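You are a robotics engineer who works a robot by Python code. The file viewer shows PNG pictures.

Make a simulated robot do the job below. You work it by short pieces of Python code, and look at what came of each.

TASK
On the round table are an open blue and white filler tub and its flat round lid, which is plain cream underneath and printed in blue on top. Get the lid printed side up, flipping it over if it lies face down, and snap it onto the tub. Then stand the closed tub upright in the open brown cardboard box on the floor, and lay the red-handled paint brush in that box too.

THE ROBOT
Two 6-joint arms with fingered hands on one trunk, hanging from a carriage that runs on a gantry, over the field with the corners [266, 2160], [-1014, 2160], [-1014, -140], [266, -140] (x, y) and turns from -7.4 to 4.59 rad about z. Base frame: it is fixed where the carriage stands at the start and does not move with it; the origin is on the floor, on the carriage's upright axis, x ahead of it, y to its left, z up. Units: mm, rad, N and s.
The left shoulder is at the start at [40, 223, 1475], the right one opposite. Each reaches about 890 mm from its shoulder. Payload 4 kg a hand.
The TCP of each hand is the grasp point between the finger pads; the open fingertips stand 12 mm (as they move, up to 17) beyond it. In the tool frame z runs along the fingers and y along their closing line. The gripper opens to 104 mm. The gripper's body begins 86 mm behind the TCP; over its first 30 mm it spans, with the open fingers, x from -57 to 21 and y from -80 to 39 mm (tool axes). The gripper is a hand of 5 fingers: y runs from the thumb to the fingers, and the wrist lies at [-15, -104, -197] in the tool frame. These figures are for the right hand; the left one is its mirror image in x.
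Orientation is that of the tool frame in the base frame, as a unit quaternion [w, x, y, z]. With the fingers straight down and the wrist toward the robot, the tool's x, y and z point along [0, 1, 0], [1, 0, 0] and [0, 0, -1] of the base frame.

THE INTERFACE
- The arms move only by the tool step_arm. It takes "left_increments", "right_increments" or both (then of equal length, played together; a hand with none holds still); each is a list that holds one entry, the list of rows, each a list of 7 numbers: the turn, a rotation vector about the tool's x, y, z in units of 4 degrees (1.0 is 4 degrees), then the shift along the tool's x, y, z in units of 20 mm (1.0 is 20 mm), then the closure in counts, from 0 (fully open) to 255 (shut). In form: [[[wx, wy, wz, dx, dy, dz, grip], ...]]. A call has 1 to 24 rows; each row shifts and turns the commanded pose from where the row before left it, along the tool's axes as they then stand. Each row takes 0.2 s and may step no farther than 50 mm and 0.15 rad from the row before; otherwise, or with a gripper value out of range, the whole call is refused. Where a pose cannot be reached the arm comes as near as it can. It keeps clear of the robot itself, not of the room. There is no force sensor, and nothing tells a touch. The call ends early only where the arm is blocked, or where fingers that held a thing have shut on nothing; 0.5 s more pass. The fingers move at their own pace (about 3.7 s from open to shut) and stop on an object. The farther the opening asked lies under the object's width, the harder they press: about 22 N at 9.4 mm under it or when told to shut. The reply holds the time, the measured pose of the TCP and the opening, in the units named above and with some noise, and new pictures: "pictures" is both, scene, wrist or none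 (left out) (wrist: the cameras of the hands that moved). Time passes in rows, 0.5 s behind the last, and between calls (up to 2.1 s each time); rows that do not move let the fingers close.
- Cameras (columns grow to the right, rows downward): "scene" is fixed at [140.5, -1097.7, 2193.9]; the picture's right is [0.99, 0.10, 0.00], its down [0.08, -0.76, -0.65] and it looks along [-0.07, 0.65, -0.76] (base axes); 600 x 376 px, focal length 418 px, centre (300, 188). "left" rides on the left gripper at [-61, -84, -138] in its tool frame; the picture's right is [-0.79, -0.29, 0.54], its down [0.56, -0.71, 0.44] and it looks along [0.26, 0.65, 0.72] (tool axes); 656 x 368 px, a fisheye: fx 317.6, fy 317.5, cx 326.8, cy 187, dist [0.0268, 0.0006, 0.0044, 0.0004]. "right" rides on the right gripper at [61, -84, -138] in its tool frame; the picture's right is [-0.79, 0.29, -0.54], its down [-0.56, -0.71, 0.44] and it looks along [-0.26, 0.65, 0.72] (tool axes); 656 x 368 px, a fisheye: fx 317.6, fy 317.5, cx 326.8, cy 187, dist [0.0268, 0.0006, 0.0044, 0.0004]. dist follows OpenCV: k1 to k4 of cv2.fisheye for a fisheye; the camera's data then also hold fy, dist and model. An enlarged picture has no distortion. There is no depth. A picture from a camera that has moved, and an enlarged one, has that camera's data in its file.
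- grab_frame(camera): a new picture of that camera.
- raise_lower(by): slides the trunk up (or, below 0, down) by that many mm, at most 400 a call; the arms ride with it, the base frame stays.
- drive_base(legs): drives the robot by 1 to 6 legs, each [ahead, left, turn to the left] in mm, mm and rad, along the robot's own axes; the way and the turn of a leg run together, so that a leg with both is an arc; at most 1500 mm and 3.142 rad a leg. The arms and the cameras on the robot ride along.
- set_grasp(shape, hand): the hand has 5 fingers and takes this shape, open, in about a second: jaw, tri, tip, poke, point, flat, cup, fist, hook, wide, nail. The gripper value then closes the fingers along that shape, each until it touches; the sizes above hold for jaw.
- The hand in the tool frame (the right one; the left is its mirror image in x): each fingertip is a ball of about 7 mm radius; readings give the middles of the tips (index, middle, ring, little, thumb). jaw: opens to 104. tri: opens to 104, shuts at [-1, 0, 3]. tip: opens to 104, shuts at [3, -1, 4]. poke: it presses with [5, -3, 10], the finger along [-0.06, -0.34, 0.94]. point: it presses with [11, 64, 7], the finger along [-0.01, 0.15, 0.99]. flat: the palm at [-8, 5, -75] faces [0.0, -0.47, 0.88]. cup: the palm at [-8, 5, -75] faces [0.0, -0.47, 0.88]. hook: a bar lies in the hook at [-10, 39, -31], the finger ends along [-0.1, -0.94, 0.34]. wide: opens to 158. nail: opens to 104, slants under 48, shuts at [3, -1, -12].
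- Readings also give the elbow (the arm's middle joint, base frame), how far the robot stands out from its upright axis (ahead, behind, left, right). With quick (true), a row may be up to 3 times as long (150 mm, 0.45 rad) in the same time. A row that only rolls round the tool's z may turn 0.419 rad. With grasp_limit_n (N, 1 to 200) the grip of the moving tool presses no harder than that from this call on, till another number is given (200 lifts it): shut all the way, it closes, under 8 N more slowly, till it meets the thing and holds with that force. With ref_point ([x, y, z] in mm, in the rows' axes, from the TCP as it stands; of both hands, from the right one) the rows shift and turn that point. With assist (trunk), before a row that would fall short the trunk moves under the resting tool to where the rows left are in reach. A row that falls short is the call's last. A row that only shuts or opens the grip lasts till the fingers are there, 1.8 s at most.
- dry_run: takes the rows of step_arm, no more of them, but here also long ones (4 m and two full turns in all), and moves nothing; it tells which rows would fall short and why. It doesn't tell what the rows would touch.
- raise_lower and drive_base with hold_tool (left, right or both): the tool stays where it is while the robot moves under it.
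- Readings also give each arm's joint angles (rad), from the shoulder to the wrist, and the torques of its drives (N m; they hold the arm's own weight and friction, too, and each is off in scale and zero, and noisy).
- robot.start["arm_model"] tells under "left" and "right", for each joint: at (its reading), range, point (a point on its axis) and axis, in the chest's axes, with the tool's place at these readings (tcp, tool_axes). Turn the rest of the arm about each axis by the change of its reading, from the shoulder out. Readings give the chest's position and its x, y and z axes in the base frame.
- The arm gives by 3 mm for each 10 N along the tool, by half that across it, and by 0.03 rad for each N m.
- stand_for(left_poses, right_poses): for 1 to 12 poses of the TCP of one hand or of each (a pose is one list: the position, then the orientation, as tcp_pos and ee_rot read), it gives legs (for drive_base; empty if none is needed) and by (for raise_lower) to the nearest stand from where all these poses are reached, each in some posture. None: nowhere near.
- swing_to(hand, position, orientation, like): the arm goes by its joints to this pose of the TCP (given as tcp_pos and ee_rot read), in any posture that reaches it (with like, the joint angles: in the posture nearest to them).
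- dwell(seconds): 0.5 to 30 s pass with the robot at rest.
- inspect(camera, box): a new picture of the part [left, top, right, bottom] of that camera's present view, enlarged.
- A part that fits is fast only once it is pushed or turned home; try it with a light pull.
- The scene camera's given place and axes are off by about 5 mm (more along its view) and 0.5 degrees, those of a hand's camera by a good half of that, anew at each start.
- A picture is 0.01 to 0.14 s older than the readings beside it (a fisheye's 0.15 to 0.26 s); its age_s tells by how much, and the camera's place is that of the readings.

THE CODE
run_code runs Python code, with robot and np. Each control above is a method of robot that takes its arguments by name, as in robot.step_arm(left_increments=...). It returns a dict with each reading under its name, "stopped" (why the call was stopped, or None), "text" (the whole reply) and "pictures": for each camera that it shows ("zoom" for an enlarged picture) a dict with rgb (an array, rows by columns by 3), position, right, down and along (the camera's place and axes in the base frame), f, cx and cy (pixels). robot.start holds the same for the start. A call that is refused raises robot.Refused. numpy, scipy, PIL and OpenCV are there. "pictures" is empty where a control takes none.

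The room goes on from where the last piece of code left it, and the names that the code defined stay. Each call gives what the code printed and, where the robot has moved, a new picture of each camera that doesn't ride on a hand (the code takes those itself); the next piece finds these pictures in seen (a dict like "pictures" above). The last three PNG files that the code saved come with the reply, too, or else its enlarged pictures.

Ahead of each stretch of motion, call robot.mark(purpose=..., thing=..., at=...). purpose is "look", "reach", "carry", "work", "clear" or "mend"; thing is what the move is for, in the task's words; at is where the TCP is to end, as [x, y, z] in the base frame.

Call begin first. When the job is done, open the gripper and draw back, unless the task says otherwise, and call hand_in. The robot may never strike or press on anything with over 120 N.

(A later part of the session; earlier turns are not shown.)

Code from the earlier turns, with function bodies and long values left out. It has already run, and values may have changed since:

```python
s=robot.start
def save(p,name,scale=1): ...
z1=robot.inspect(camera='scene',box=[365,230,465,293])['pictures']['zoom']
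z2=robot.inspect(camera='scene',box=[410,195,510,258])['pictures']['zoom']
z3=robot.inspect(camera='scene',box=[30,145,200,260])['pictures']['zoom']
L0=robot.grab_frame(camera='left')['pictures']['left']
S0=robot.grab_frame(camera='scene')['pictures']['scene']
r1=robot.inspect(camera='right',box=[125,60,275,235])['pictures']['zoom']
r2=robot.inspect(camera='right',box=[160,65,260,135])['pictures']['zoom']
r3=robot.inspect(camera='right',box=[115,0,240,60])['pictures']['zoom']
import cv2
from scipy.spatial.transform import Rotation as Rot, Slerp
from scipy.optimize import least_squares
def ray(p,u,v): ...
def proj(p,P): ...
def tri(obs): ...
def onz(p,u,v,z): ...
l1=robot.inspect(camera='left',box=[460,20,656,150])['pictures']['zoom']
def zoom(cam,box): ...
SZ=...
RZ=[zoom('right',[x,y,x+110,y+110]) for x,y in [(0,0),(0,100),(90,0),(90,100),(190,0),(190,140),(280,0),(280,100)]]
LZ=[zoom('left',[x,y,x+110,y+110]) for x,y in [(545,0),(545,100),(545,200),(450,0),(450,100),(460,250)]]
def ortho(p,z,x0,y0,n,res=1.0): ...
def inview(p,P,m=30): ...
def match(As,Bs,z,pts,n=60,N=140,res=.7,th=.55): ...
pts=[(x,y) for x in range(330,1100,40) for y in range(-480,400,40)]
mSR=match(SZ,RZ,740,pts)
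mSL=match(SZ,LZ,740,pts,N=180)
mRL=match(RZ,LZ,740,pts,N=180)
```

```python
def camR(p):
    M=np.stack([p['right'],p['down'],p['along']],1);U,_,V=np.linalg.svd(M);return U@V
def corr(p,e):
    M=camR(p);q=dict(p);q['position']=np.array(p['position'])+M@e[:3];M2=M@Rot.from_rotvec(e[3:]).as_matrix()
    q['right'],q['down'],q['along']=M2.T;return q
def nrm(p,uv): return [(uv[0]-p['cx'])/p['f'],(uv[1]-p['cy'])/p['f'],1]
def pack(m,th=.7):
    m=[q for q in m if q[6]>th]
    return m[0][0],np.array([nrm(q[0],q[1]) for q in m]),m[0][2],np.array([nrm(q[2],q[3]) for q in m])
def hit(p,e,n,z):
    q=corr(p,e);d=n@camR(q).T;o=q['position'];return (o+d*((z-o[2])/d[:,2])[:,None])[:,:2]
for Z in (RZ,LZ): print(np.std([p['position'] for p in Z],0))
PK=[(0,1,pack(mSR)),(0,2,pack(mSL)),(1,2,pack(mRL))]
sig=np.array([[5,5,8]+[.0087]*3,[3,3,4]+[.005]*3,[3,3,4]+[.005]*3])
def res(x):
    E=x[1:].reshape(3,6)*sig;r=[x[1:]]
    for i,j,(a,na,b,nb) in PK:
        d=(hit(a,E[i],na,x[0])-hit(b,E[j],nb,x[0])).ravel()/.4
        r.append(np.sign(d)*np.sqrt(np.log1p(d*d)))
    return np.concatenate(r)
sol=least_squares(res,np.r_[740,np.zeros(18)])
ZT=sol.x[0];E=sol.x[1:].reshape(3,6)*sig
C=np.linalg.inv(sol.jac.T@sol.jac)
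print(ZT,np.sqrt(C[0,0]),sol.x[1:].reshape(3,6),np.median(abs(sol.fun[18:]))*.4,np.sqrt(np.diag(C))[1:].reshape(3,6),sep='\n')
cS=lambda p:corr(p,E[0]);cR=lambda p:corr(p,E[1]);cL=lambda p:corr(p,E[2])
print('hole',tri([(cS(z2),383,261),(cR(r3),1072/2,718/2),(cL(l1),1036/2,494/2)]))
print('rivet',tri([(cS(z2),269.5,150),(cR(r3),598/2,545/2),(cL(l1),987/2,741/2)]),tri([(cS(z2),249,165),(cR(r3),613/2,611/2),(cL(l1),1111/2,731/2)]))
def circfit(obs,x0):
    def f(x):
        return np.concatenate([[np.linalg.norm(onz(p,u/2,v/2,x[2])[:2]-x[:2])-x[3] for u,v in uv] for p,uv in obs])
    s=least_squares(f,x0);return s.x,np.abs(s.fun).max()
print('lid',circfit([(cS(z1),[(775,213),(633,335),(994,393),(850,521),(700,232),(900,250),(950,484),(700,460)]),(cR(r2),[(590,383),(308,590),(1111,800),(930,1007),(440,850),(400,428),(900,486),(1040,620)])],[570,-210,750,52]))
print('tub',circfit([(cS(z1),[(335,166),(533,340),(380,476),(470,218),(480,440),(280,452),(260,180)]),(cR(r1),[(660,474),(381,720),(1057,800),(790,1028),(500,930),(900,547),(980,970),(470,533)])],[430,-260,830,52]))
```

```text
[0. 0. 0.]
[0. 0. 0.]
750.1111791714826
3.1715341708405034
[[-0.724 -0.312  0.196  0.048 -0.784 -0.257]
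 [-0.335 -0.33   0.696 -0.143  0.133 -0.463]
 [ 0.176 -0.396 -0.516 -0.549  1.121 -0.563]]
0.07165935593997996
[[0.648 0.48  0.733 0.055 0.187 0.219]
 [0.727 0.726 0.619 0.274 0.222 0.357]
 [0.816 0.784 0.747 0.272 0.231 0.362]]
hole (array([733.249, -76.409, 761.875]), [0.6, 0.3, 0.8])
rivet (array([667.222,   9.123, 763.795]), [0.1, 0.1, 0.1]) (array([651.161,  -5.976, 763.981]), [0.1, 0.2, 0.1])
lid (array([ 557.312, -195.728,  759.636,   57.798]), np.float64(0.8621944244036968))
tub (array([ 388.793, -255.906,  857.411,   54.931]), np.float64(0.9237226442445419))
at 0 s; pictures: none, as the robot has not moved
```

```python
Sc=cS(S0)
edge=[(700,420),(712,360),(760,305),(850,265),(720,515),(770,598),(850,665),(935,712),(1060,740),(1160,738),(1100,298)]
P=np.array([onz(Sc,u/2,v/2,750)[:2] for u,v in edge])
t=least_squares(lambda x:np.linalg.norm(P-x[:2],axis=1)-x[2],[800,0,550]);print('table',t.x,t.fun)
b=cS(z3)
for n,uv in dict(fl=(192,339),fr=(416,328),inner_bl=(249,175)).items(): print(n,onz(b,*uv,0))
for h in (120,140,160,180):
    print(h,[onz(b,*uv,h)[:2] for uv in [(394,288),(433,123),(223,131),(155,280)]])
print('tub bottom',[np.linalg.norm(onz(cR(r1),u/2,v/2,750)[:2]-[388.8,-255.9]) for u,v in [(640,1217),(480,1178),(380,1075),(780,1175)]])
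for n,uv,z in [('laptop top l',(903,259),930),('laptop top r',(1020,267),930),('laptop b l',(875,322),750),('laptop b r',(988,328),750),('batt l',(895,380),750),('batt r',(989,388),750),('screwtip',(855,376),750),('clip',(765,566),750),('black',(1090,425),780)]: print(n,onz(Sc,uv[0]/2,uv[1]/2,z))
print(tri([(Sc,903/2,259/2),(cL(L0),905/2,370/2)]),tri([(Sc,1020/2,267/2),(cL(L0),672/2,92/2)]))
h1=zoom('scene',[390,45,490,115]);save(h1,'h1.png',2)
h2=zoom('scene',[200,0,400,150]);save(h2,'h2.png',2)
h3=zoom('scene',[290,190,420,280]);save(h3,'h3.png',2)
```

```text
table [830.155  21.185 603.406] [ 0.014  6.176 -2.436 -7.409 -2.009  4.771 -0.367  1.272 -4.959 -0.44   5.388]
fl [-1357.197   134.461     0.   ]
fr [-945.371  203.146    0.   ]
inner_bl [-1417.107   527.894     0.   ]
120 [array([-955.655,  211.342]), array([-1018.079,   608.665]), array([-1432.167,   543.092]), array([-1400.139,   181.581])]
140 [array([-945.12 ,  198.734]), array([-1006.942,   592.225]), array([-1417.037,   527.285]), array([-1385.317,   169.261])]
160 [array([-934.586,  186.127]), array([-995.805,  575.786]), array([-1401.906,   511.478]), array([-1370.495,   156.94 ])]
180 [array([-924.051,  173.519]), array([-984.668,  559.346]), array([-1386.775,   495.67 ]), array([-1355.673,   144.62 ])]
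tub bottom [np.float64(48.35531102101165), np.float64(48.27332055034628), np.float64(48.181398016605556), np.float64(48.79402034519862)]
laptop top l [655.86  393.136 930.   ]
laptop top r [911.734 393.287 930.   ]
laptop b l [634.915 368.082 750.   ]
laptop b r [900.277 376.189 750.   ]
batt l [660.956 187.47  750.   ]
batt r [867.166 185.827 750.   ]
screwtip [572.273 189.98  750.   ]
clip [ 360.676 -310.212  750.   ]
black [1044.348   77.549  780.   ]
(array([631.403, 345.18 , 965.442]), [9.3, 9.3]) (array([888.774, 350.542, 962.5  ]), [3.3, 3.3])
at 0 s; pictures: h1.png, h2.png, h3.png
```

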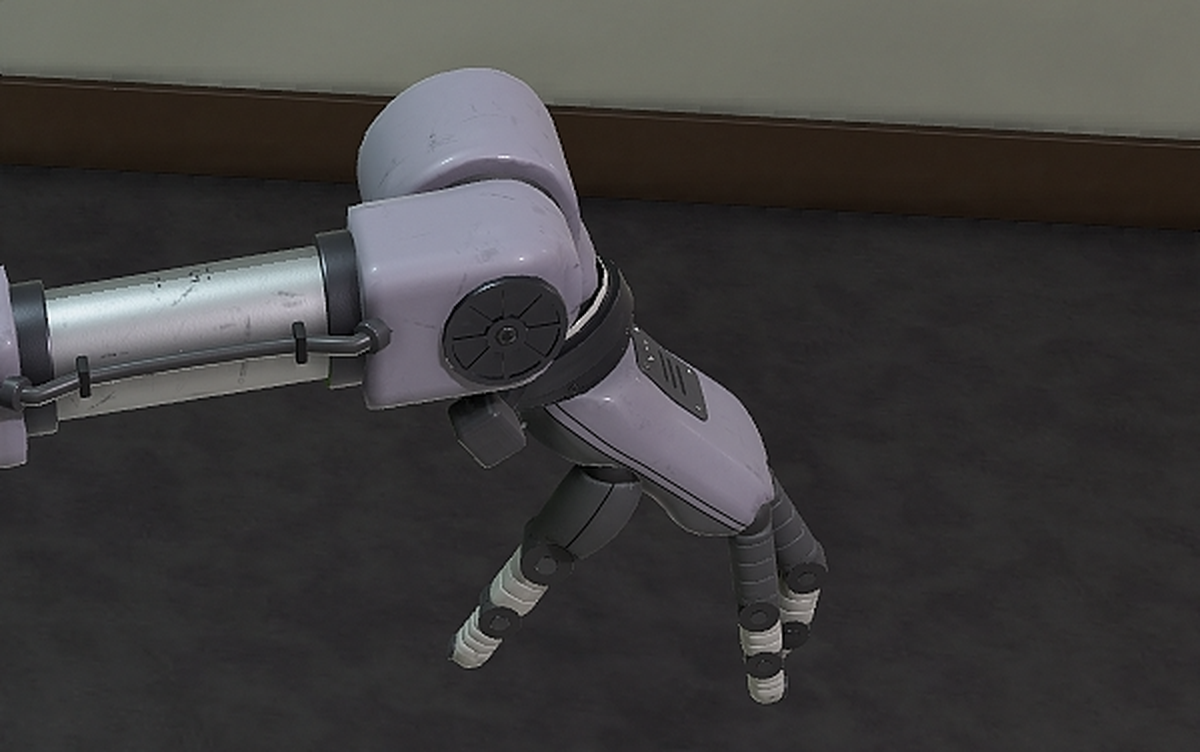

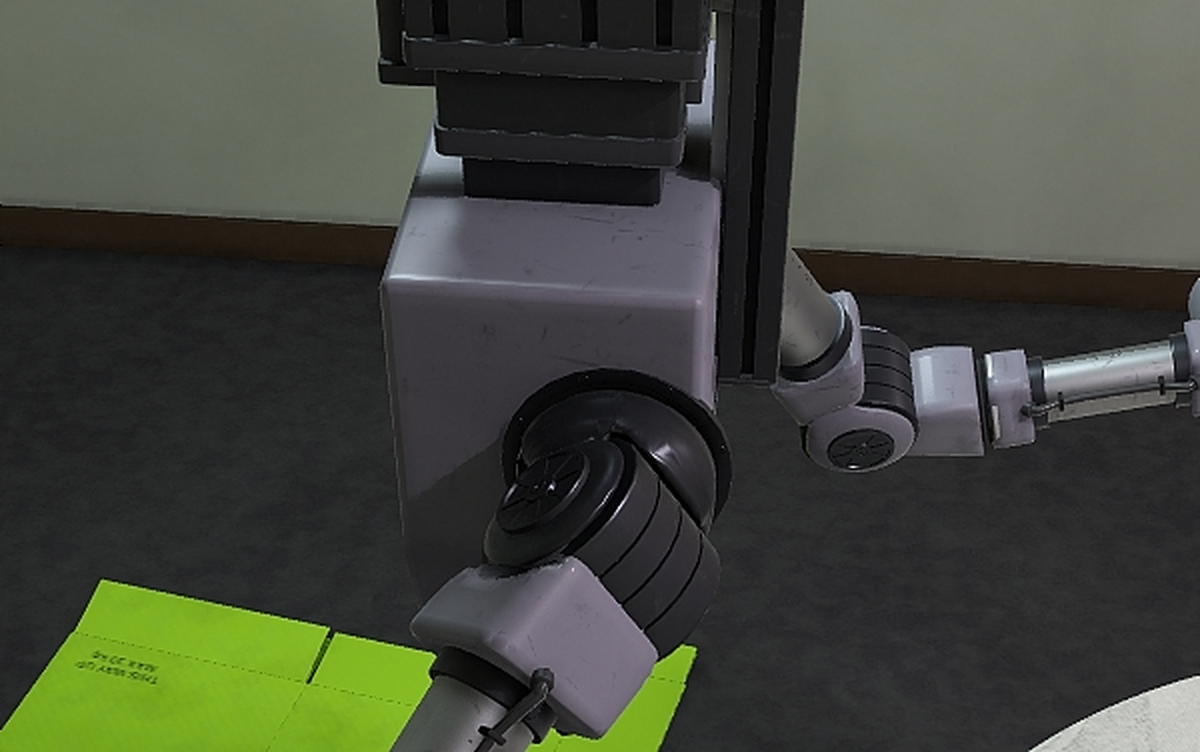

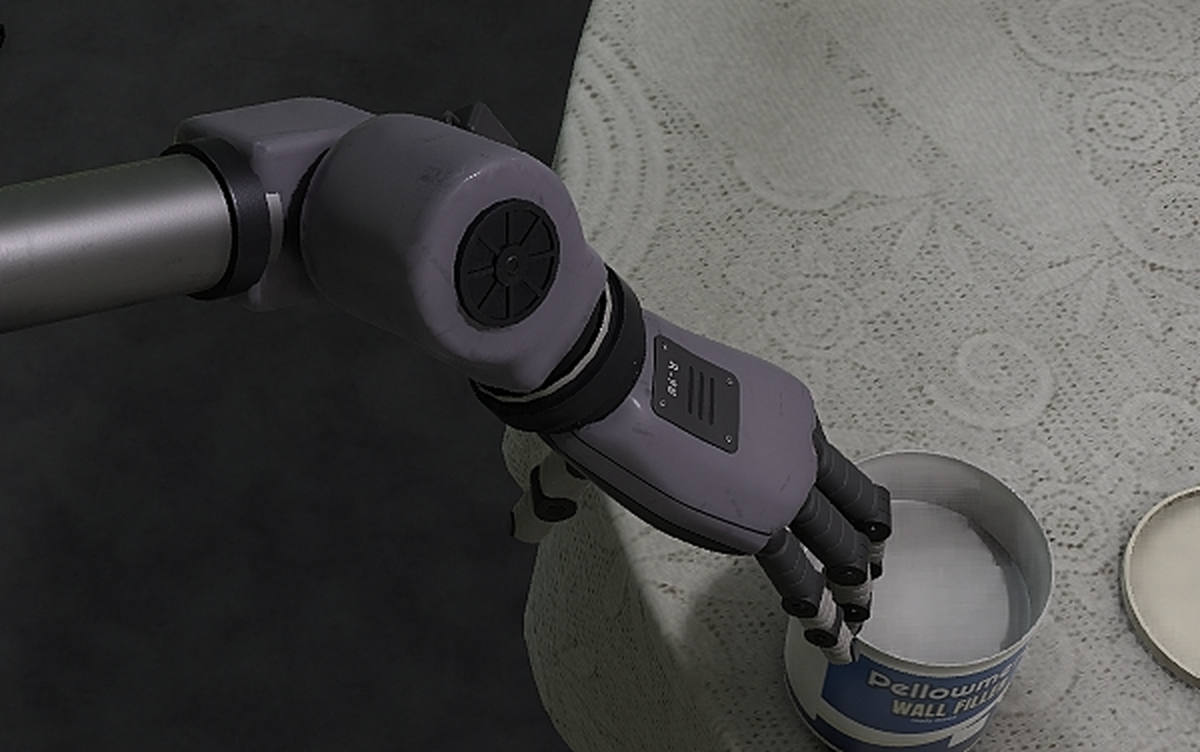

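```python
AM=robot.start['arm_model']
def T(R,p):
    M=np.eye(4);M[:3,:3]=R;M[:3,3]=p;return M
def q2R(q): return Rot.from_quat([q[1],q[2],q[3],q[0]]).as_matrix()
def R2q(R):
    x,y,z,w=Rot.from_matrix(R).as_quat();return [w,x,y,z]
def rv(v): return Rot.from_rotvec(v).as_matrix()
rx=lambda d:rv([np.radians(d),0,0]);ry=lambda d:rv([0,np.radians(d),0]);rz=lambda d:rv([0,0,np.radians(d)])
DOWN=np.array([[0,1,0],[1,0,0],[0,0,-1.]])
inv=np.linalg.inv
JI=[0,1,3,4,5,6]
def fk(h,q,full=False):
    m=AM[h];M=np.eye(4);ps=[];ax=[]
    for i in JI:
        a=np.array(m['axis'][i]);a=a/np.linalg.norm(a);p=np.array(m['point'][i])
        ps.append(M[:3,:3]@p+M[:3,3]);ax.append(M[:3,:3]@a)
        R=cv2.Rodrigues(a*(q[i]-m['at'][i]))[0];M=M@T(R,p-R@p)
    M=M@T(np.array(m['tool_axes']).T,m['tcp'])
    return (M,np.array(ps),np.array(ax)) if full else M
def ik(h,Tc,q0,it=40):
    q=np.array(q0,float);rg=np.array(AM[h]['range'])
    for _ in range(it):
        M,ps,ax=fk(h,q,True)
        e=np.r_[(Tc[:3,3]-M[:3,3])/300,Rot.from_matrix(Tc[:3,:3]@M[:3,:3].T).as_rotvec()]
        if np.linalg.norm(e)<1e-4: break
        J=np.r_[np.cross(ax,M[:3,3]-ps).T/300,ax.T]
        d=J.T@np.linalg.solve(J@J.T+1e-3*np.eye(6),e);d*=min(1,.4/np.abs(d).max())
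        q[JI]+=d;q=np.clip(q,rg[:,0],rg[:,1])
    mg=np.minimum(q-rg[:,0],rg[:,1]-q)[JI].min()
    return q,np.linalg.norm(e),mg
def chest(x,y,hd,z): return T(rv([0,0,hd]),[x,y,z])
LID=np.array([557.3,-195.7]);TUB=np.array([388.8,-255.9])
qL0=s['left_joint angles'];qR0=s['right_joint angles']
for B in [(0,-130,-.15,1300),(-50,-130,-.15,1300),(-50,-130,-.1,1250),(0,0,-.42,1280),(-80,-130,-.1,1250)]:
    Ci=inv(chest(*B));print(B)
    for yaw in (-20,-45,-70):
        print(' Lpick',yaw,ik('left',Ci@T(rz(yaw)@DOWN,[*LID,760]),qL0))
    for yaw in (0,30,60):
        print(' Rplace',yaw,ik('right',Ci@T(rz(yaw)@DOWN,[*TUB,860]),qR0))
    print(' brush',ik('left',Ci@T(rz(42)@DOWN,[670,-10,762]),qL0))
```

```text
(0, -130, -0.15, 1300)
 Lpick -20 (array([ 0.275, -0.401,  0.   ,  1.16 , -0.457, -0.834, -0.016]), np.float64(0.20565953136815426), np.float64(0.0))
 Lpick -45 (array([ 0.338, -0.399,  0.   ,  1.191, -0.031, -0.998, -0.596]), np.float64(2.523855713973108e-06), np.float64(0.0028814905404355162))
 Lpick -70 (array([ 0.459, -0.314,  0.   ,  1.088,  0.263, -1.198, -1.034]), np.float64(2.3663897424805462e-05), np.float64(0.087618953746461))
 Rplace 0 (array([-0.141, -0.401,  0.   ,  2.101, -0.612, -1.196, -0.629]), np.float64(0.8955357530386), np.float64(0.0))
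 Rplace 30 (array([-0.082, -0.401,  0.   ,  2.081, -0.154, -1.511, -0.915]), np.float64(0.4186555689215209), np.float64(0.0))
 Rplace 60 (array([ 0.042, -0.401,  0.   ,  1.993,  0.163, -1.8  , -1.175]), np.float64(0.0822663387164849), np.float64(0.0))
 brush (array([ 0.648, -0.198,  0.   ,  0.584, -0.835, -1.006,  1.356]), np.float64(5.8758755128506866e-05), np.float64(0.20363812538302253))
(-50, -130, -0.15, 1300)
 Lpick -20 (array([ 0.456, -0.401,  0.   ,  0.913, -0.415, -0.771,  0.071]), np.float64(0.02500550156576102), np.float64(0.0))
 Lpick -45 (array([ 0.52 , -0.335,  0.   ,  0.936,  0.038, -0.912, -0.564]), np.float64(8.289083528797878e-06), np.float64(0.0661355288975553))
 Lpick -70 (array([ 0.676, -0.259,  0.   ,  0.746,  0.356, -1.067, -1.063]), np.float64(6.790936243745967e-06), np.float64(0.14291426845473193))
 Rplace 0 (array([-0.029, -0.401,  0.   ,  1.928, -0.56 , -1.198, -0.43 ]), np.float64(0.6852023390799833), np.float64(0.0))
 Rplace 30 (array([ 0.048, -0.401,  0.   ,  1.92 , -0.12 , -1.472, -0.808]), np.float64(0.30278408609073815), np.float64(0.0))
 Rplace 60 (array([ 0.176, -0.394,  0.   ,  1.828,  0.205, -1.746, -1.114]), np.float64(2.8713684103181397e-07), np.float64(0.007028636833582846))
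 brush (array([ 1.044, -0.15 ,  0.   ,  0.035, -1.   , -0.736,  1.726]), np.float64(0.4230949738527647), np.float64(0.0))
(-50, -130, -0.1, 1250)
 Lpick -20 (array([ 0.455, -0.401,  0.   ,  1.053, -0.429, -0.915, -0.016]), np.float64(0.23845424894474412), np.float64(0.0))
 Lpick -45 (array([ 0.528, -0.401,  0.   ,  1.052, -0.02 , -1.051, -0.569]), np.float64(0.01812158698767137), np.float64(0.0))
 Lpick -70 (array([ 0.67 , -0.326,  0.   ,  0.893,  0.283, -1.212, -1.015]), np.float64(1.4922060284481454e-06), np.float64(0.07567922040614178))
 Rplace 0 (array([ 0.038, -0.401,  0.   ,  2.061, -0.644, -1.34 , -0.472]), np.float64(0.7568154024945669), np.float64(0.0))
 Rplace 30 (array([ 0.096, -0.401,  0.   ,  2.053, -0.163, -1.624, -0.773]), np.float64(0.30829134668330055), np.float64(0.0))
 Rplace 60 (array([ 0.209, -0.377,  0.   ,  1.973,  0.216, -1.888, -1.023]), np.float64(6.796015676450797e-05), np.float64(0.024004405415995966))
 brush (array([ 1.026, -0.211,  0.   ,  0.035, -0.891, -0.868,  1.531]), np.float64(0.041728258669208755), np.float64(0.0))
(0, 0, -0.42, 1280)
 Lpick -20 (array([ 0.346, -0.401,  0.   ,  1.091, -0.646, -0.866,  0.365]), np.float64(0.13831919264484777), np.float64(0.0))
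 Lpick -45 (array([ 0.369, -0.386,  0.   ,  1.183, -0.195, -0.95 , -0.275]), np.float64(1.3043723001847532e-06), np.float64(0.015214124414701102))
 Lpick -70 (array([ 0.455, -0.296,  0.   ,  1.148,  0.168, -1.128, -0.771]), np.float64(1.5078469008792802e-06), np.float64(0.10589400598170995))
 Rplace 0 (array([ 0.045, -0.401,  0.   ,  1.969, -0.29 , -1.411, -0.624]), np.float64(0.40510963890243606), np.float64(0.0))
 Rplace 30 (array([ 0.149, -0.401,  0.   ,  1.918,  0.103, -1.683, -0.931]), np.float64(0.0355228897880426), np.float64(0.0))
 Rplace 60 (array([ 0.286, -0.302,  0.   ,  1.783,  0.371, -1.936, -1.238]), np.float64(4.322894133799469e-06), np.float64(0.07110411466077449))
 brush (array([ 0.584, -0.166,  0.   ,  0.776, -0.797, -1.231,  1.456]), np.float64(2.294208118241011e-05), np.float64(0.23589290472328087))
(-80, -130, -0.1, 1250)
 Lpick -20 (array([ 0.575, -0.401,  0.   ,  0.873, -0.398, -0.855,  0.043]), np.float64(0.12383093816448446), np.float64(0.0))
 Lpick -45 (array([ 0.65 , -0.369,  0.   ,  0.864,  0.029, -0.977, -0.551]), np.float64(2.6719759011387527e-05), np.float64(0.032283312065970016))
 Lpick -70 (array([ 0.84 , -0.291,  0.   ,  0.6  ,  0.359, -1.086, -1.05 ]), np.float64(9.435843132235314e-05), np.float64(0.11059286159240944))
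 Rplace 0 (array([ 0.102, -0.401,  0.   ,  1.952, -0.591, -1.338, -0.36 ]), np.float64(0.6180698152909366), np.float64(0.0))
 Rplace 30 (array([ 0.169, -0.401,  0.   ,  1.951, -0.128, -1.594, -0.711]), np.float64(0.22396826486588572), np.float64(0.0))
 Rplace 60 (array([ 0.285, -0.344,  0.   ,  1.868,  0.246, -1.847, -0.994]), np.float64(3.411012644215329e-07), np.float64(0.05696919155571756))
 brush (array([ 1.169, -0.192,  0.   ,  0.035, -0.952, -0.76 ,  1.655]), np.float64(0.5478423620496924), np.float64(0.0))
at 0 s; pictures: none, as the robot has not moved
```

```python
for q4 in (.3,.8,1.2,1.6,2.0,2.4):
    M,ps,ax=fk('left',[0,-.35,0,q4,0,0,0],True);w=ps[4];print(q4,w,np.hypot(w[0]-40,w[2]))
rng=np.random.default_rng(0)
def allik(h,Tc,n=25):
    rg=np.array(AM[h]['range']);out=[]
    for _ in range(n):
        q,e,m=ik(h,Tc,rng.uniform(rg[:,0],rg[:,1]),60)
        if e<1e-3 and not any(np.abs(q-o[0]).max()<.05 for o in out): out.append((q,round(m,2)))
    return out
for B in [(0,0,0,1300),(0,0,0,1400),(0,-100,-.1,1350),(0,0,-.45,1350)]:
    Ci=inv(chest(*B));print(B)
    for yaw in (0,45,90):
        print(' R tub',yaw,allik('right',Ci@T(rz(yaw)@DOWN,[*TUB,860]),10))
        print(' R lid',yaw,allik('right',Ci@T(rz(yaw)@DOWN,[*LID,760]),10))
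        print(' L tub',-yaw,allik('left',Ci@T(rz(-yaw)@DOWN,[*TUB,860]),10))
        print(' L lid',-yaw,allik('left',Ci@T(rz(-yaw)@DOWN,[*LID,760]),10))
```

```text
0.3 [ 132.611   59.47  -630.372] 637.1391853358787
0.8 [ 270.766   82.496 -567.309] 612.4482344178348
1.2 [ 347.213  115.69  -476.379] 566.8485791190571
1.6 [ 379.93   156.47  -364.662] 498.52852658442026
2.0 [ 363.751  198.398 -249.794] 408.91591411722055
2.4 [ 301.232  234.853 -149.912] 301.1904019808281
(0, 0, 0, 1300)
 R tub 0 [(array([-0.223,  0.569,  0.   ,  2.155, -2.763,  1.227, -2.821]), np.float64(0.1)), (array([-0.223, -0.081,  0.   ,  2.223, -0.054, -1.352, -0.05 ]), np.float64(0.29))]
 R lid 0 [(array([ 0.214, -0.175,  0.   ,  1.387, -0.194, -0.959,  0.039]), np.float64(0.23))]
 L tub 0 []
 L lid 0 []
 R tub 45 [(array([-0.146,  0.669,  0.   ,  1.876, -2.095,  1.137,  2.477]), np.float64(0.53))]
 R lid 45 [(array([ 0.332,  0.003,  0.   ,  1.339,  0.473, -1.221, -0.847]), np.float64(0.4)), (array([ 0.351,  0.213,  0.   ,  1.076, -2.378,  1.067,  2.072]), np.float64(0.48))]
 L tub -45 []
 L lid -45 []
 R tub 90 [(array([ 0.098,  0.536,  0.   ,  1.597, -1.955,  1.659,  1.654]), np.float64(0.35)), (array([ 0.064,  0.378,  0.   ,  1.987,  1.083, -1.83 , -1.167]), np.float64(0.18))]
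 R lid 90 [(array([ 0.684,  0.199,  0.   ,  0.517, -2.333,  1.395,  1.211]), np.float64(0.48)), (array([ 0.639,  0.048,  0.   ,  0.876,  0.684, -1.545, -1.629]), np.float64(0.45))]
 L tub -90 []
 L lid -90 []
(0, 0, 0, 1400)
 R tub 0 [(array([-0.277, -0.056,  0.   ,  1.936, -0.04 , -1.013, -0.024]), np.float64(0.35)), (array([-0.274,  0.405,  0.   ,  1.881, -2.842,  0.942, -2.993]), np.float64(0.01))]
 R lid 0 [(array([ 0.286, -0.136,  0.   ,  0.946, -0.228, -0.595,  0.141]), np.float64(0.27))]
 L tub 0 []
 L lid 0 []
 R tub 45 [(array([-0.186,  0.229,  0.   ,  1.918,  0.655, -1.234, -0.748]), np.float64(0.6)), (array([-0.166,  0.49 ,  0.   ,  1.602, -2.134,  1.003,  2.183]), np.float64(0.73))]
 R lid 45 [(array([ 0.479,  0.154,  0.   ,  0.509, -2.186,  0.755,  1.669]), np.float64(0.47)), (array([ 0.439,  0.008,  0.   ,  0.863,  0.584, -0.902, -1.063]), np.float64(0.41))]
 L tub -45 []
 L lid -45 []
 R tub 90 [(array([ 0.048,  0.266,  0.   ,  1.702,  0.92 , -1.689, -1.438]), np.float64(0.32)), (array([ 0.077,  0.431,  0.   ,  1.331, -2.065,  1.519,  1.407]), np.float64(0.49))]
 R lid 90 []
 L tub -90 []
 L lid -90 []
(0, -100, -0.1, 1350)
 R tub 0 []
 R lid 0 []
 L tub 0 []
 L lid 0 [(array([ 0.382, -0.373,  0.   ,  0.948,  2.514,  0.766, -2.683]), np.float64(0.03))]
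 R tub 45 [(array([-0.082, -0.292,  0.   ,  1.986,  0.229, -1.514, -0.936]), np.float64(0.11)), (array([-0.075,  0.129,  0.   ,  1.811, -2.522,  1.308,  2.262]), np.float64(0.34))]
 R lid 45 [(array([ 0.444, -0.273,  0.   ,  0.952,  0.258, -0.967, -0.922]), np.float64(0.13)), (array([ 0.462, -0.071,  0.   ,  0.76 , -2.582,  0.859,  1.981]), np.float64(0.28))]
 L tub -45 []
 L lid -45 []
 R tub 90 [(array([ 0.15 ,  0.118,  0.   ,  1.527, -2.375,  1.719,  1.551]), np.float64(0.29)), (array([ 0.134, -0.173,  0.   ,  1.785,  0.507, -1.927, -1.464]), np.float64(0.08))]
 R lid 90 []
 L tub -90 []
 L lid -90 []
(0, 0, -0.45, 1350)
 R tub 0 []
 R lid 0 []
 L tub 0 []
 L lid 0 [(array([ 0.444, -0.387,  0.   ,  0.643, -1.041, -0.773,  1.181]), np.float64(0.01)), (array([ 0.407, -0.251,  0.   ,  1.008,  2.477,  0.916, -2.382]), np.float64(0.15))]
 R tub 45 [(array([ 0.18 , -0.326,  0.   ,  1.674,  0.279, -1.618, -1.167]), np.float64(0.08)), (array([ 0.19 , -0.017,  0.   ,  1.491, -2.55 ,  1.461,  1.908]), np.float64(0.31))]
 R lid 45 []
 L tub -45 []
 L lid -45 [(array([ 0.397, -0.312,  0.   ,  0.931, -0.16 , -0.719, -0.219]), np.float64(0.09))]
 R tub 90 [(array([ 0.419, -0.283,  0.   ,  1.346,  0.384, -1.964, -1.76 ]), np.float64(0.04)), (array([ 0.435, -0.045,  0.   ,  1.139, -2.582,  1.828,  1.221]), np.float64(0.18))]
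 R lid 90 []
 L tub -90 []
 L lid -90 [(array([ 0.647, -0.179,  0.   ,  0.663,  0.478, -1.019, -1.23 ]), np.float64(0.22)), (array([ 0.702, -0.018,  0.   ,  0.319, -2.374,  0.864,  1.563]), np.float64(0.28))]
at 0 s; pictures: none, as the robot has not moved
```

```python
import itertools,time
out=[];t0=time.time()
for x,y,hd,z in itertools.product((-120,-80,-40,0),(-135,-70,0),(-.05,-.15,-.25,-.35,-.45),(1300,1350,1400)):
    Ci=inv(chest(x,y,hd,z))
    def best(h,P,yaws,q0):
        r=[]
        for yw in yaws:
            q,e,m=ik(h,Ci@T(rz(yw)@DOWN,P),q0,15);r.append((min(m,(q[3]-.3)/2) if e<1e-3 else -e,yw))
        return max(r)
    a=best('left',[*LID,755],(-30,-45,-60,-75),[.45,-.3,0,1,0,-1,-.6])
    if a[0]<.02: continue
    b=best('right',[*TUB,860],(30,45,60,75),[.1,-.3,0,1.7,.2,-1.5,-1])
    c=best('left',[675,-15,760],(42,-138),[.6,-.2,0,.6,-.8,-1,1.4])
    out.append((round(min(a[0],b[0]),3),x,y,hd,z,a[1],b[1],round(c[0],2),c[1]))
for o in sorted(out)[::-1][:20]: print(o)
print(time.time()-t0)
```

```text
(np.float64(0.136), -40, 0, -0.35, 1300, -75, 60, np.float64(-0.4), 42)
(np.float64(0.127), 0, -70, -0.25, 1350, -75, 75, np.float64(-0.3), 42)
(np.float64(0.123), 0, 0, -0.45, 1350, -75, 75, np.float64(-0.04), 42)
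(np.float64(0.119), -40, 0, -0.45, 1350, -60, 75, np.float64(-0.52), -138)
(np.float64(0.115), 0, 0, -0.35, 1350, -75, 60, np.float64(-0.39), -138)
(np.float64(0.115), 0, 0, -0.45, 1400, -45, 75, np.float64(-0.4), 42)
(np.float64(0.108), -40, -70, -0.25, 1350, -60, 75, np.float64(-0.55), 42)
(np.float64(0.101), -80, -70, -0.25, 1300, -45, 75, np.float64(-0.77), -138)
(np.float64(0.095), -80, 0, -0.45, 1300, -60, 75, np.float64(-0.42), 42)
(np.float64(0.089), -40, 0, -0.45, 1300, -75, 75, np.float64(-0.05), 42)
(np.float64(0.088), 0, -135, -0.15, 1400, -60, 75, np.float64(-0.29), 42)
(np.float64(0.086), -40, -70, -0.25, 1300, -75, 75, np.float64(-0.31), 42)
(np.float64(0.081), 0, 0, -0.35, 1300, -75, 45, np.float64(0.06), 42)
(np.float64(0.077), 0, 0, -0.45, 1300, -75, 60, np.float64(0.18), 42)
(np.float64(0.077), 0, -70, -0.25, 1400, -45, 75, np.float64(-0.22), 42)
(np.float64(0.077), 0, -70, -0.35, 1400, -60, 75, np.float64(-0.35), 42)
(np.float64(0.075), 0, -135, -0.05, 1350, -75, 75, np.float64(-0.29), 42)
(np.float64(0.072), 0, -70, -0.25, 1300, -75, 60, np.float64(0.11), 42)
(np.float64(0.071), -40, -135, -0.15, 1350, -60, 75, np.float64(-0.6), 42)
(np.float64(0.065), -80, -135, -0.15, 1300, -60, 75, np.float64(-0.93), 42)
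3.4645020961761475
at 0 s; pictures: none, as the robot has not moved
```

```python
B=(0,0,-.40,1330);C0=chest(*B);Ci=inv(C0)
qLp=ik('left',Ci@T(rz(-65)@DOWN,[*LID,757]),[.45,-.3,0,1,0,-1,-.6]);print(qLp)
print(ik('left',Ci@T(rz(-65)@DOWN,[*LID,860]),qLp[0]))
qRp=ik('right',Ci@T(rz(55)@DOWN,[*TUB,860]),[.1,-.3,0,1.7,.2,-1.5,-1]);print(qRp)
print(ik('right',Ci@T(rz(55)@DOWN,[*TUB,920]),qRp[0]))
def frame(y,z):
    z=np.array(z,float);z/=np.linalg.norm(z);y=np.array(y,float);y=y-z*(y@z);y/=np.linalg.norm(y);return np.stack([np.cross(y,z),y,z],1)
def ho(P,tilt,yaw,thL,d):
    W=rz(yaw)@rx(-tilt)
    f=lambda t:[np.cos(np.radians(t)),0,np.sin(np.radians(t))]
    return T(W@frame(f(thL),[0,-1,0]),P),T(W@frame(f(thL+d),[0,1,0]),P)
def interp(A,B_,u):
    return T(A[:3,:3]@rv(Rot.from_matrix(A[:3,:3].T@B_[:3,:3]).as_rotvec()*u),A[:3,3]*(1-u)+B_[:3,3]*u)
def track(h,A,B_,q,n=8):
    mg=9;tr=0;sg=9
    for u in np.linspace(0,1,n+1)[1:]:
        q2,e,m=ik(h,interp(A,B_,u),q,12)
        if e>2e-3: return None
        tr+=np.abs(q2-q).sum();q=q2;mg=min(mg,m);sg=min(sg,abs(q[5]))
    return q,mg,tr,sg
out=[]
A=Ci@T(rz(-65)@DOWN,[*LID,830]);A2=Ci@T(rz(55)@DOWN,[*TUB,900])
for x,z,tilt,yaw,thL,d in itertools.product((460,540),(-270,-340),(0,25),(0,),(-90,-65,-40,-15,10,35),(80,-80)):
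    G,Rr=ho([x,0,z],tilt,yaw,thL,d)
    a=track('left',A,G,qLp[0]);b=track('right',A2,Rr,qRp[0])
    if a and b: out.append((round(a[2]+b[2],2),x,z,tilt,thL,d,round(a[1],2),round(b[1],2),round(a[3],2),round(b[3],2),a[0],b[0]))
for o in sorted(out,key=lambda o:o[0])[:30]: print(*o)
```

```text
(array([ 0.485, -0.296,  0.   ,  0.917,  0.153, -0.9  , -0.728]), np.float64(2.44709987334314e-06), np.float64(0.105743753546989))
(array([ 0.444, -0.362,  0.   ,  1.294,  0.057, -1.234, -0.667]), np.float64(1.9139794935602052e-05), np.float64(0.03906718545317245))
(array([ 0.213, -0.259,  0.   ,  1.723,  0.377, -1.758, -1.22 ]), np.float64(1.7958482107196714e-06), np.float64(0.14209325144306156))
(array([ 0.262, -0.295,  0.   ,  1.853,  0.358, -1.922, -1.148]), np.float64(4.884687034651181e-07), np.float64(0.0850230514418373))
7.84 460 -340 25 10 80 0.13 0.16 0.98 1.53 [-0.031 -0.055  0.     1.511  2.136 -0.984 -0.311] [ 0.248  0.032  0.     1.533  1.808 -1.529 -1.365]
7.96 540 -340 25 -15 80 0.13 0.18 0.93 1.29 [ 0.154 -0.063  0.     1.462  1.721 -0.934  0.376] [ 0.358  0.013  0.     1.39   1.697 -1.291 -1.032]
8.05 540 -270 25 10 80 0.14 0.15 0.87 1.51 [ 0.156 -0.075  0.     1.532  1.985 -0.875 -0.091] [ 0.504  0.028  0.     1.371  1.798 -1.514 -1.271]
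8.05 540 -340 25 10 80 0.14 0.17 1.01 1.54 [ 0.227 -0.041  0.     1.194  2.187 -1.01  -0.376] [ 0.531  0.025  0.     1.109  1.802 -1.567 -1.501]
8.15 460 -270 25 35 80 0.13 0.13 1.04 1.71 [ 0.015 -0.072  0.     1.541  2.349 -1.065 -0.733] [ 0.388  0.023  0.     1.595  1.846 -1.741 -1.515]
8.2 540 -340 25 -40 80 0.12 0.18 1.1 1.11 [ 0.178 -0.071  0.     1.558  1.4   -1.1    0.995] [ 0.228 -0.055  0.     1.633  1.383 -1.112 -0.485]
8.21 460 -270 25 10 80 0.13 0.14 0.88 1.48 [-0.086 -0.102  0.     1.807  1.926 -0.884 -0.038] [ 0.254  0.036  0.     1.742  1.798 -1.479 -1.154]
8.28 540 -270 25 -15 80 0.13 0.16 0.93 1.27 [ 0.125 -0.111  0.     1.718  1.503 -0.928  0.66 ] [ 0.357  0.004  0.     1.61   1.623 -1.271 -0.804]
8.34 460 -340 25 -15 80 0.13 0.17 0.95 1.28 [-0.088 -0.084  0.     1.736  1.675 -0.948  0.419] [ 0.108  0.012  0.     1.726  1.672 -1.279 -0.944]
8.53 540 -270 25 35 80 0.14 0.14 1.07 1.71 [ 0.275 -0.055  0.     1.21   2.4   -1.108 -0.8  ] [ 0.663  0.013  0.     1.151  1.803 -1.787 -1.68 ]
8.54 540 -340 0 -40 80 0.09 0.2 1.25 1.11 [ 0.194 -0.194  0.     1.771  0.798 -1.32   1.153] [ 0.278  0.005  0.     1.261  2.04  -1.107 -0.841]
8.54 540 -340 0 35 -80 0.12 0.15 1.05 1.38 [ 0.247 -0.002  0.     1.329  1.973 -1.052 -0.714] [ 0.213 -0.197  0.     1.767  0.771 -1.377  1.24 ]
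8.56 460 -340 25 35 80 0.14 0.15 1.1 1.7 [ 0.104 -0.051  0.     1.187  2.45  -1.26  -0.928] [ 0.383  0.014  0.     1.386  1.795 -1.794 -1.726]
8.59 540 -270 25 -40 80 0.12 0.16 1.15 1.17 [ 0.176 -0.107  0.     1.773  1.266 -1.154  1.224] [ 0.252 -0.085  0.     1.815  1.261 -1.166 -0.266]
8.64 540 -340 0 10 -80 0.11 0.13 0.93 1.65 [ 0.145 -0.071  0.     1.601  1.5   -0.927  0.001] [ 0.33  -0.19   0.     1.695  0.738 -1.651  1.639]
8.67 540 -270 0 -40 80 0.09 0.18 1.28 1.01 [ 0.248 -0.234  0.     1.92   0.73  -1.466  1.295] [ 0.232 -0.014  0.     1.556  1.892 -1.008 -0.579]
8.71 540 -270 0 35 -80 0.11 0.13 0.97 1.52 [ 0.21  -0.026  0.     1.609  1.805 -0.974 -0.443] [ 0.271 -0.235  0.     1.912  0.714 -1.525  1.378]
8.77 460 -270 25 -15 80 0.12 0.15 0.97 1.27 [-0.109 -0.149  0.     1.974  1.46  -0.969  0.684] [ 0.124 -0.001  0.     1.925  1.593 -1.269 -0.719]
8.81 540 -270 0 -15 80 0.1 0.18 1.18 1.28 [ 0.163 -0.2    0.     1.909  0.918 -1.177  0.836] [ 0.38   0.018  0.     1.255  2.171 -1.283 -1.156]
8.82 540 -340 25 -65 80 0.11 0.18 1.3 1.12 [ 0.27  -0.052  0.     1.526  1.302 -1.354  1.442] [ 0.165 -0.179  0.     1.791  0.937 -1.12   0.078]
8.83 460 -340 25 -40 80 0.12 0.17 1.13 1.14 [-0.061 -0.095  0.     1.832  1.363 -1.129  1.031] [-0.007 -0.078  0.     1.916  1.343 -1.142 -0.437]
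8.96 540 -340 0 -65 80 0.08 0.19 1.27 0.93 [ 0.305 -0.194  0.     1.716  0.733 -1.6    1.563] [ 0.158 -0.054  0.     1.558  1.604 -0.929 -0.145]
9.0 460 -340 0 -40 80 0.08 0.19 1.27 1.08 [-0.032 -0.26   0.     2.035  0.756 -1.4    1.134] [ 0.021  0.001  0.     1.588  2.004 -1.075 -0.771]
9.02 460 -340 0 -15 80 0.09 0.19 1.12 1.34 [-0.1   -0.199  0.     1.993  1.015 -1.117  0.649] [ 0.171  0.023  0.     1.316  2.208 -1.366 -1.281]
9.06 460 -270 0 -15 80 0.09 0.17 1.26 1.22 [-0.06  -0.275  0.     2.166  0.882 -1.264  0.816] [ 0.12   0.02   0.     1.612  2.148 -1.225 -1.074]
9.06 460 -340 0 35 -80 0.11 0.13 1.03 1.46 [-0.004 -0.008  0.     1.641  1.934 -1.031 -0.649] [-0.011 -0.266  0.     2.034  0.726 -1.461  1.221]
9.07 540 -270 0 10 -80 0.11 0.1 0.97 1.79 [ 0.145 -0.118  0.     1.813  1.303 -0.97   0.257] [ 0.395 -0.215  0.     1.831  0.733 -1.794  1.78 ]
9.15 540 -340 0 -15 80 0.1 0.2 1.06 1.38 [ 0.131 -0.151  0.     1.738  1.047 -1.059  0.653] [ 0.486  0.02   0.     0.848  2.221 -1.461 -1.402]
9.16 460 -270 0 -40 80 0.07 0.16 1.3 1.0 [ 0.036 -0.33   0.     2.187  0.675 -1.576  1.262] [-0.007 -0.025  0.     1.848  1.848 -0.998 -0.517]
9.17 460 -270 0 10 80 0.1 0.17 1.02 1.44 [-0.086 -0.162  0.     2.071  1.264 -1.022  0.274] [ 0.266  0.027  0.     1.401  2.241 -1.517 -1.491]
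at 0 s; pictures: none, as the robot has not moved
```

```python
LOG=[]
def st(r,show=True):
    global last
    last=r;LOG.append({k:v for k,v in r.items() if k!='pictures'})
    if show: print(r['text'])
    return r
robot.mark(purpose='reach',thing='lid',at=[557,-196,760])
st(robot.set_grasp(shape='wide',hand='left'),False)
st(robot.set_grasp(shape='wide',hand='right'),False)
st(robot.drive_base(legs=[[0,0,-0.41]]),False);print(last['stopped'])
if not last['stopped']: st(robot.raise_lower(by=-120))
```

```text
None
time_s: 5.5
left_tcp_pos: [710.5, 158.0, 910.3]
left_ee_rot: [0.0, 0.835, 0.551, 0.001]
left_opening: 157.7
left_shape: wide
left_fingertips: [[-14.1, 85.4, -16.9], [10.8, 86.8, -15.9], [34.4, 85.3, -19.7], [60.3, 76.4, -37.0], [0.1, -85.0, -14.6]]
left_joint angles: [0.372, 0.374, 0.0, 1.414, 0.394, -1.15, -0.063]
left_joint torques: [16.65, 7.12, -0.31, 6.73, -0.84, 0.74, 0.33]
left_elbow: [306.2, 250.0, 1066.9]
right_tcp_pos: [99.4, -437.7, 909.6]
right_ee_rot: [0.0, 0.834, 0.551, 0.0]
right_opening: 155.1
right_shape: wide
right_fingertips: [[13.6, 85.2, -17.2], [-10.1, 86.0, -16.6], [-33.4, 86.4, -19.9], [-60.4, 76.0, -36.7], [-0.6, -83.8, -14.4]]
right_joint angles: [-0.96, 0.895, 0.0, 2.335, -0.04, -0.744, 0.925]
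right_joint torques: [0.11, 6.68, -0.29, 5.1, -1.06, 0.58, -0.04]
right_elbow: [-301.8, -402.1, 1208.0]
trunk travel left (down, up): [-608.0, 192.0]
robot x, y, heading: [2.4, 1.4, -0.401]
stands out: [692.0, 196.0, 492.0, 573.0]
chest position: [0.6, -0.6, 1356.5]
chest axes: [[0.9197, -0.3927, 0.0], [0.3927, 0.9197, 0.0002], [-0.0001, -0.0002, 1.0]]
at 6 s; pictures: scene
```

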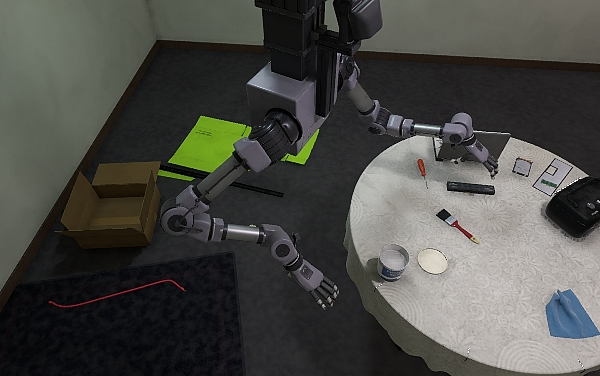

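```python
SZ=[zoom('scene',[x,y,x+100,y+63]) for x,y in [(350,165),(350,215),(365,260),(430,190),(400,225),(440,225),(440,275),(490,195),(495,250),(350,130),(420,305),(495,305)]]
VIEWS=[]  # (cam idx, ref pic, scene normals, cam normals)
def addview(ci,Z,pts=pts,keep=True,n=60,N=100,res=.7):
    cz=[corr(p,E[ci]) for p in Z];sz=[corr(p,E[0]) for p in SZ]
    ok=[(x,y) for x,y in pts if (np.array([x,y,ZT])-cz[0]['position'])@cz[0]['along']>30]
    m=[q for q in match(sz,cz,ZT,ok,n=n,N=N,res=res) if q[6]>.68]
    if len(m)<6: print('few',len(m));return None
    d=np.array([q[5] for q in m]);print(len(m),np.median(d,0),d.std(0))
    v=(ci,Z[0],np.array([nrm(q[0],q[1]) for q in m]),np.array([nrm(q[2],q[3]) for q in m]))
    if keep: VIEWS.append(v)
    return v
addview(1,RZ);addview(2,LZ)
L1=robot.grab_frame(camera='left')['pictures']['left'];R1=robot.grab_frame(camera='right')['pictures']['right']
LZ1=[zoom('left',[x,y,x+130,y+130]) for x,y in [(520,0),(520,110),(520,230),(410,0),(410,110),(410,230),(300,0),(200,0)]]
pts2=[(x,y) for x in range(300,1100,25) for y in range(-480,400,25)]
addview(2,LZ1,pts2)
def bundle():
    global ZT,E,VE
    nv=len(VIEWS);vs=np.array([.6]*3+[.002]*3)
    def res(x):
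        E_=x[1:19].reshape(3,6)*sig;V=x[19:].reshape(nv,6)*vs;r=[x[1:]]
        for k,(ci,p,ns,nc) in enumerate(VIEWS):
            d=(hit(S0,E_[0],ns,x[0])-hit(p,E_[ci]+V[k],nc,x[0])).ravel()/.4
            r.append(np.sign(d)*np.sqrt(np.log1p(d*d)))
        return np.concatenate(r)
    sol=least_squares(res,np.r_[ZT,(E/sig).ravel(),np.zeros(6*nv)])
    ZT=sol.x[0];E=sol.x[1:19].reshape(3,6)*sig;VE=sol.x[19:].reshape(nv,6)*vs
    C=np.sqrt(np.diag(inv(sol.jac.T@sol.jac)))
    print('ZT',ZT,C[0],'med res',np.median(abs(sol.fun[18+6*nv:]))*.4);print(E*[1,1,1,1e3,1e3,1e3]);print(C[1:19].reshape(3,6)*sig*[1,1,1,1e3,1e3,1e3]);print(VE/vs)
bundle()
save(L1,'l.png',2);save(R1,'r.png',2)
h1=zoom('scene',[265,235,365,315]);save(h1,'h1.png',2)
```

```text
218 [ 0.011 -0.007  0.   ] [0.969 0.154 0.   ]
135 [ 0.012 -0.033  0.   ] [0.571 1.228 0.   ]
362 [0.656 0.467 0.   ] [1.189 1.082 0.   ]
ZT 752.3636050304204 2.946170864011544 med res 0.042158482373280105
[[-2.098 -2.366  7.853  0.653 -6.132 -1.749]
 [-1.56  -3.222  3.059 -0.938  0.852 -1.447]
 [ 1.401 -2.567 -1.601 -2.446  6.325 -3.42 ]]
[[2.886 2.094 5.072 0.35  1.607 1.879]
 [1.849 1.737 2.224 2.193 2.081 2.403]
 [2.013 1.979 2.688 1.842 1.701 2.134]]
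[[-0.104 -0.215  0.115 -0.075  0.068 -0.116]
 [-0.724 -0.182 -0.866  0.076 -0.14   0.546]
 [ 0.817  0.011  0.806 -0.271  0.646 -0.82 ]]
at 6 s; pictures: l.png, r.png, h1.png
```

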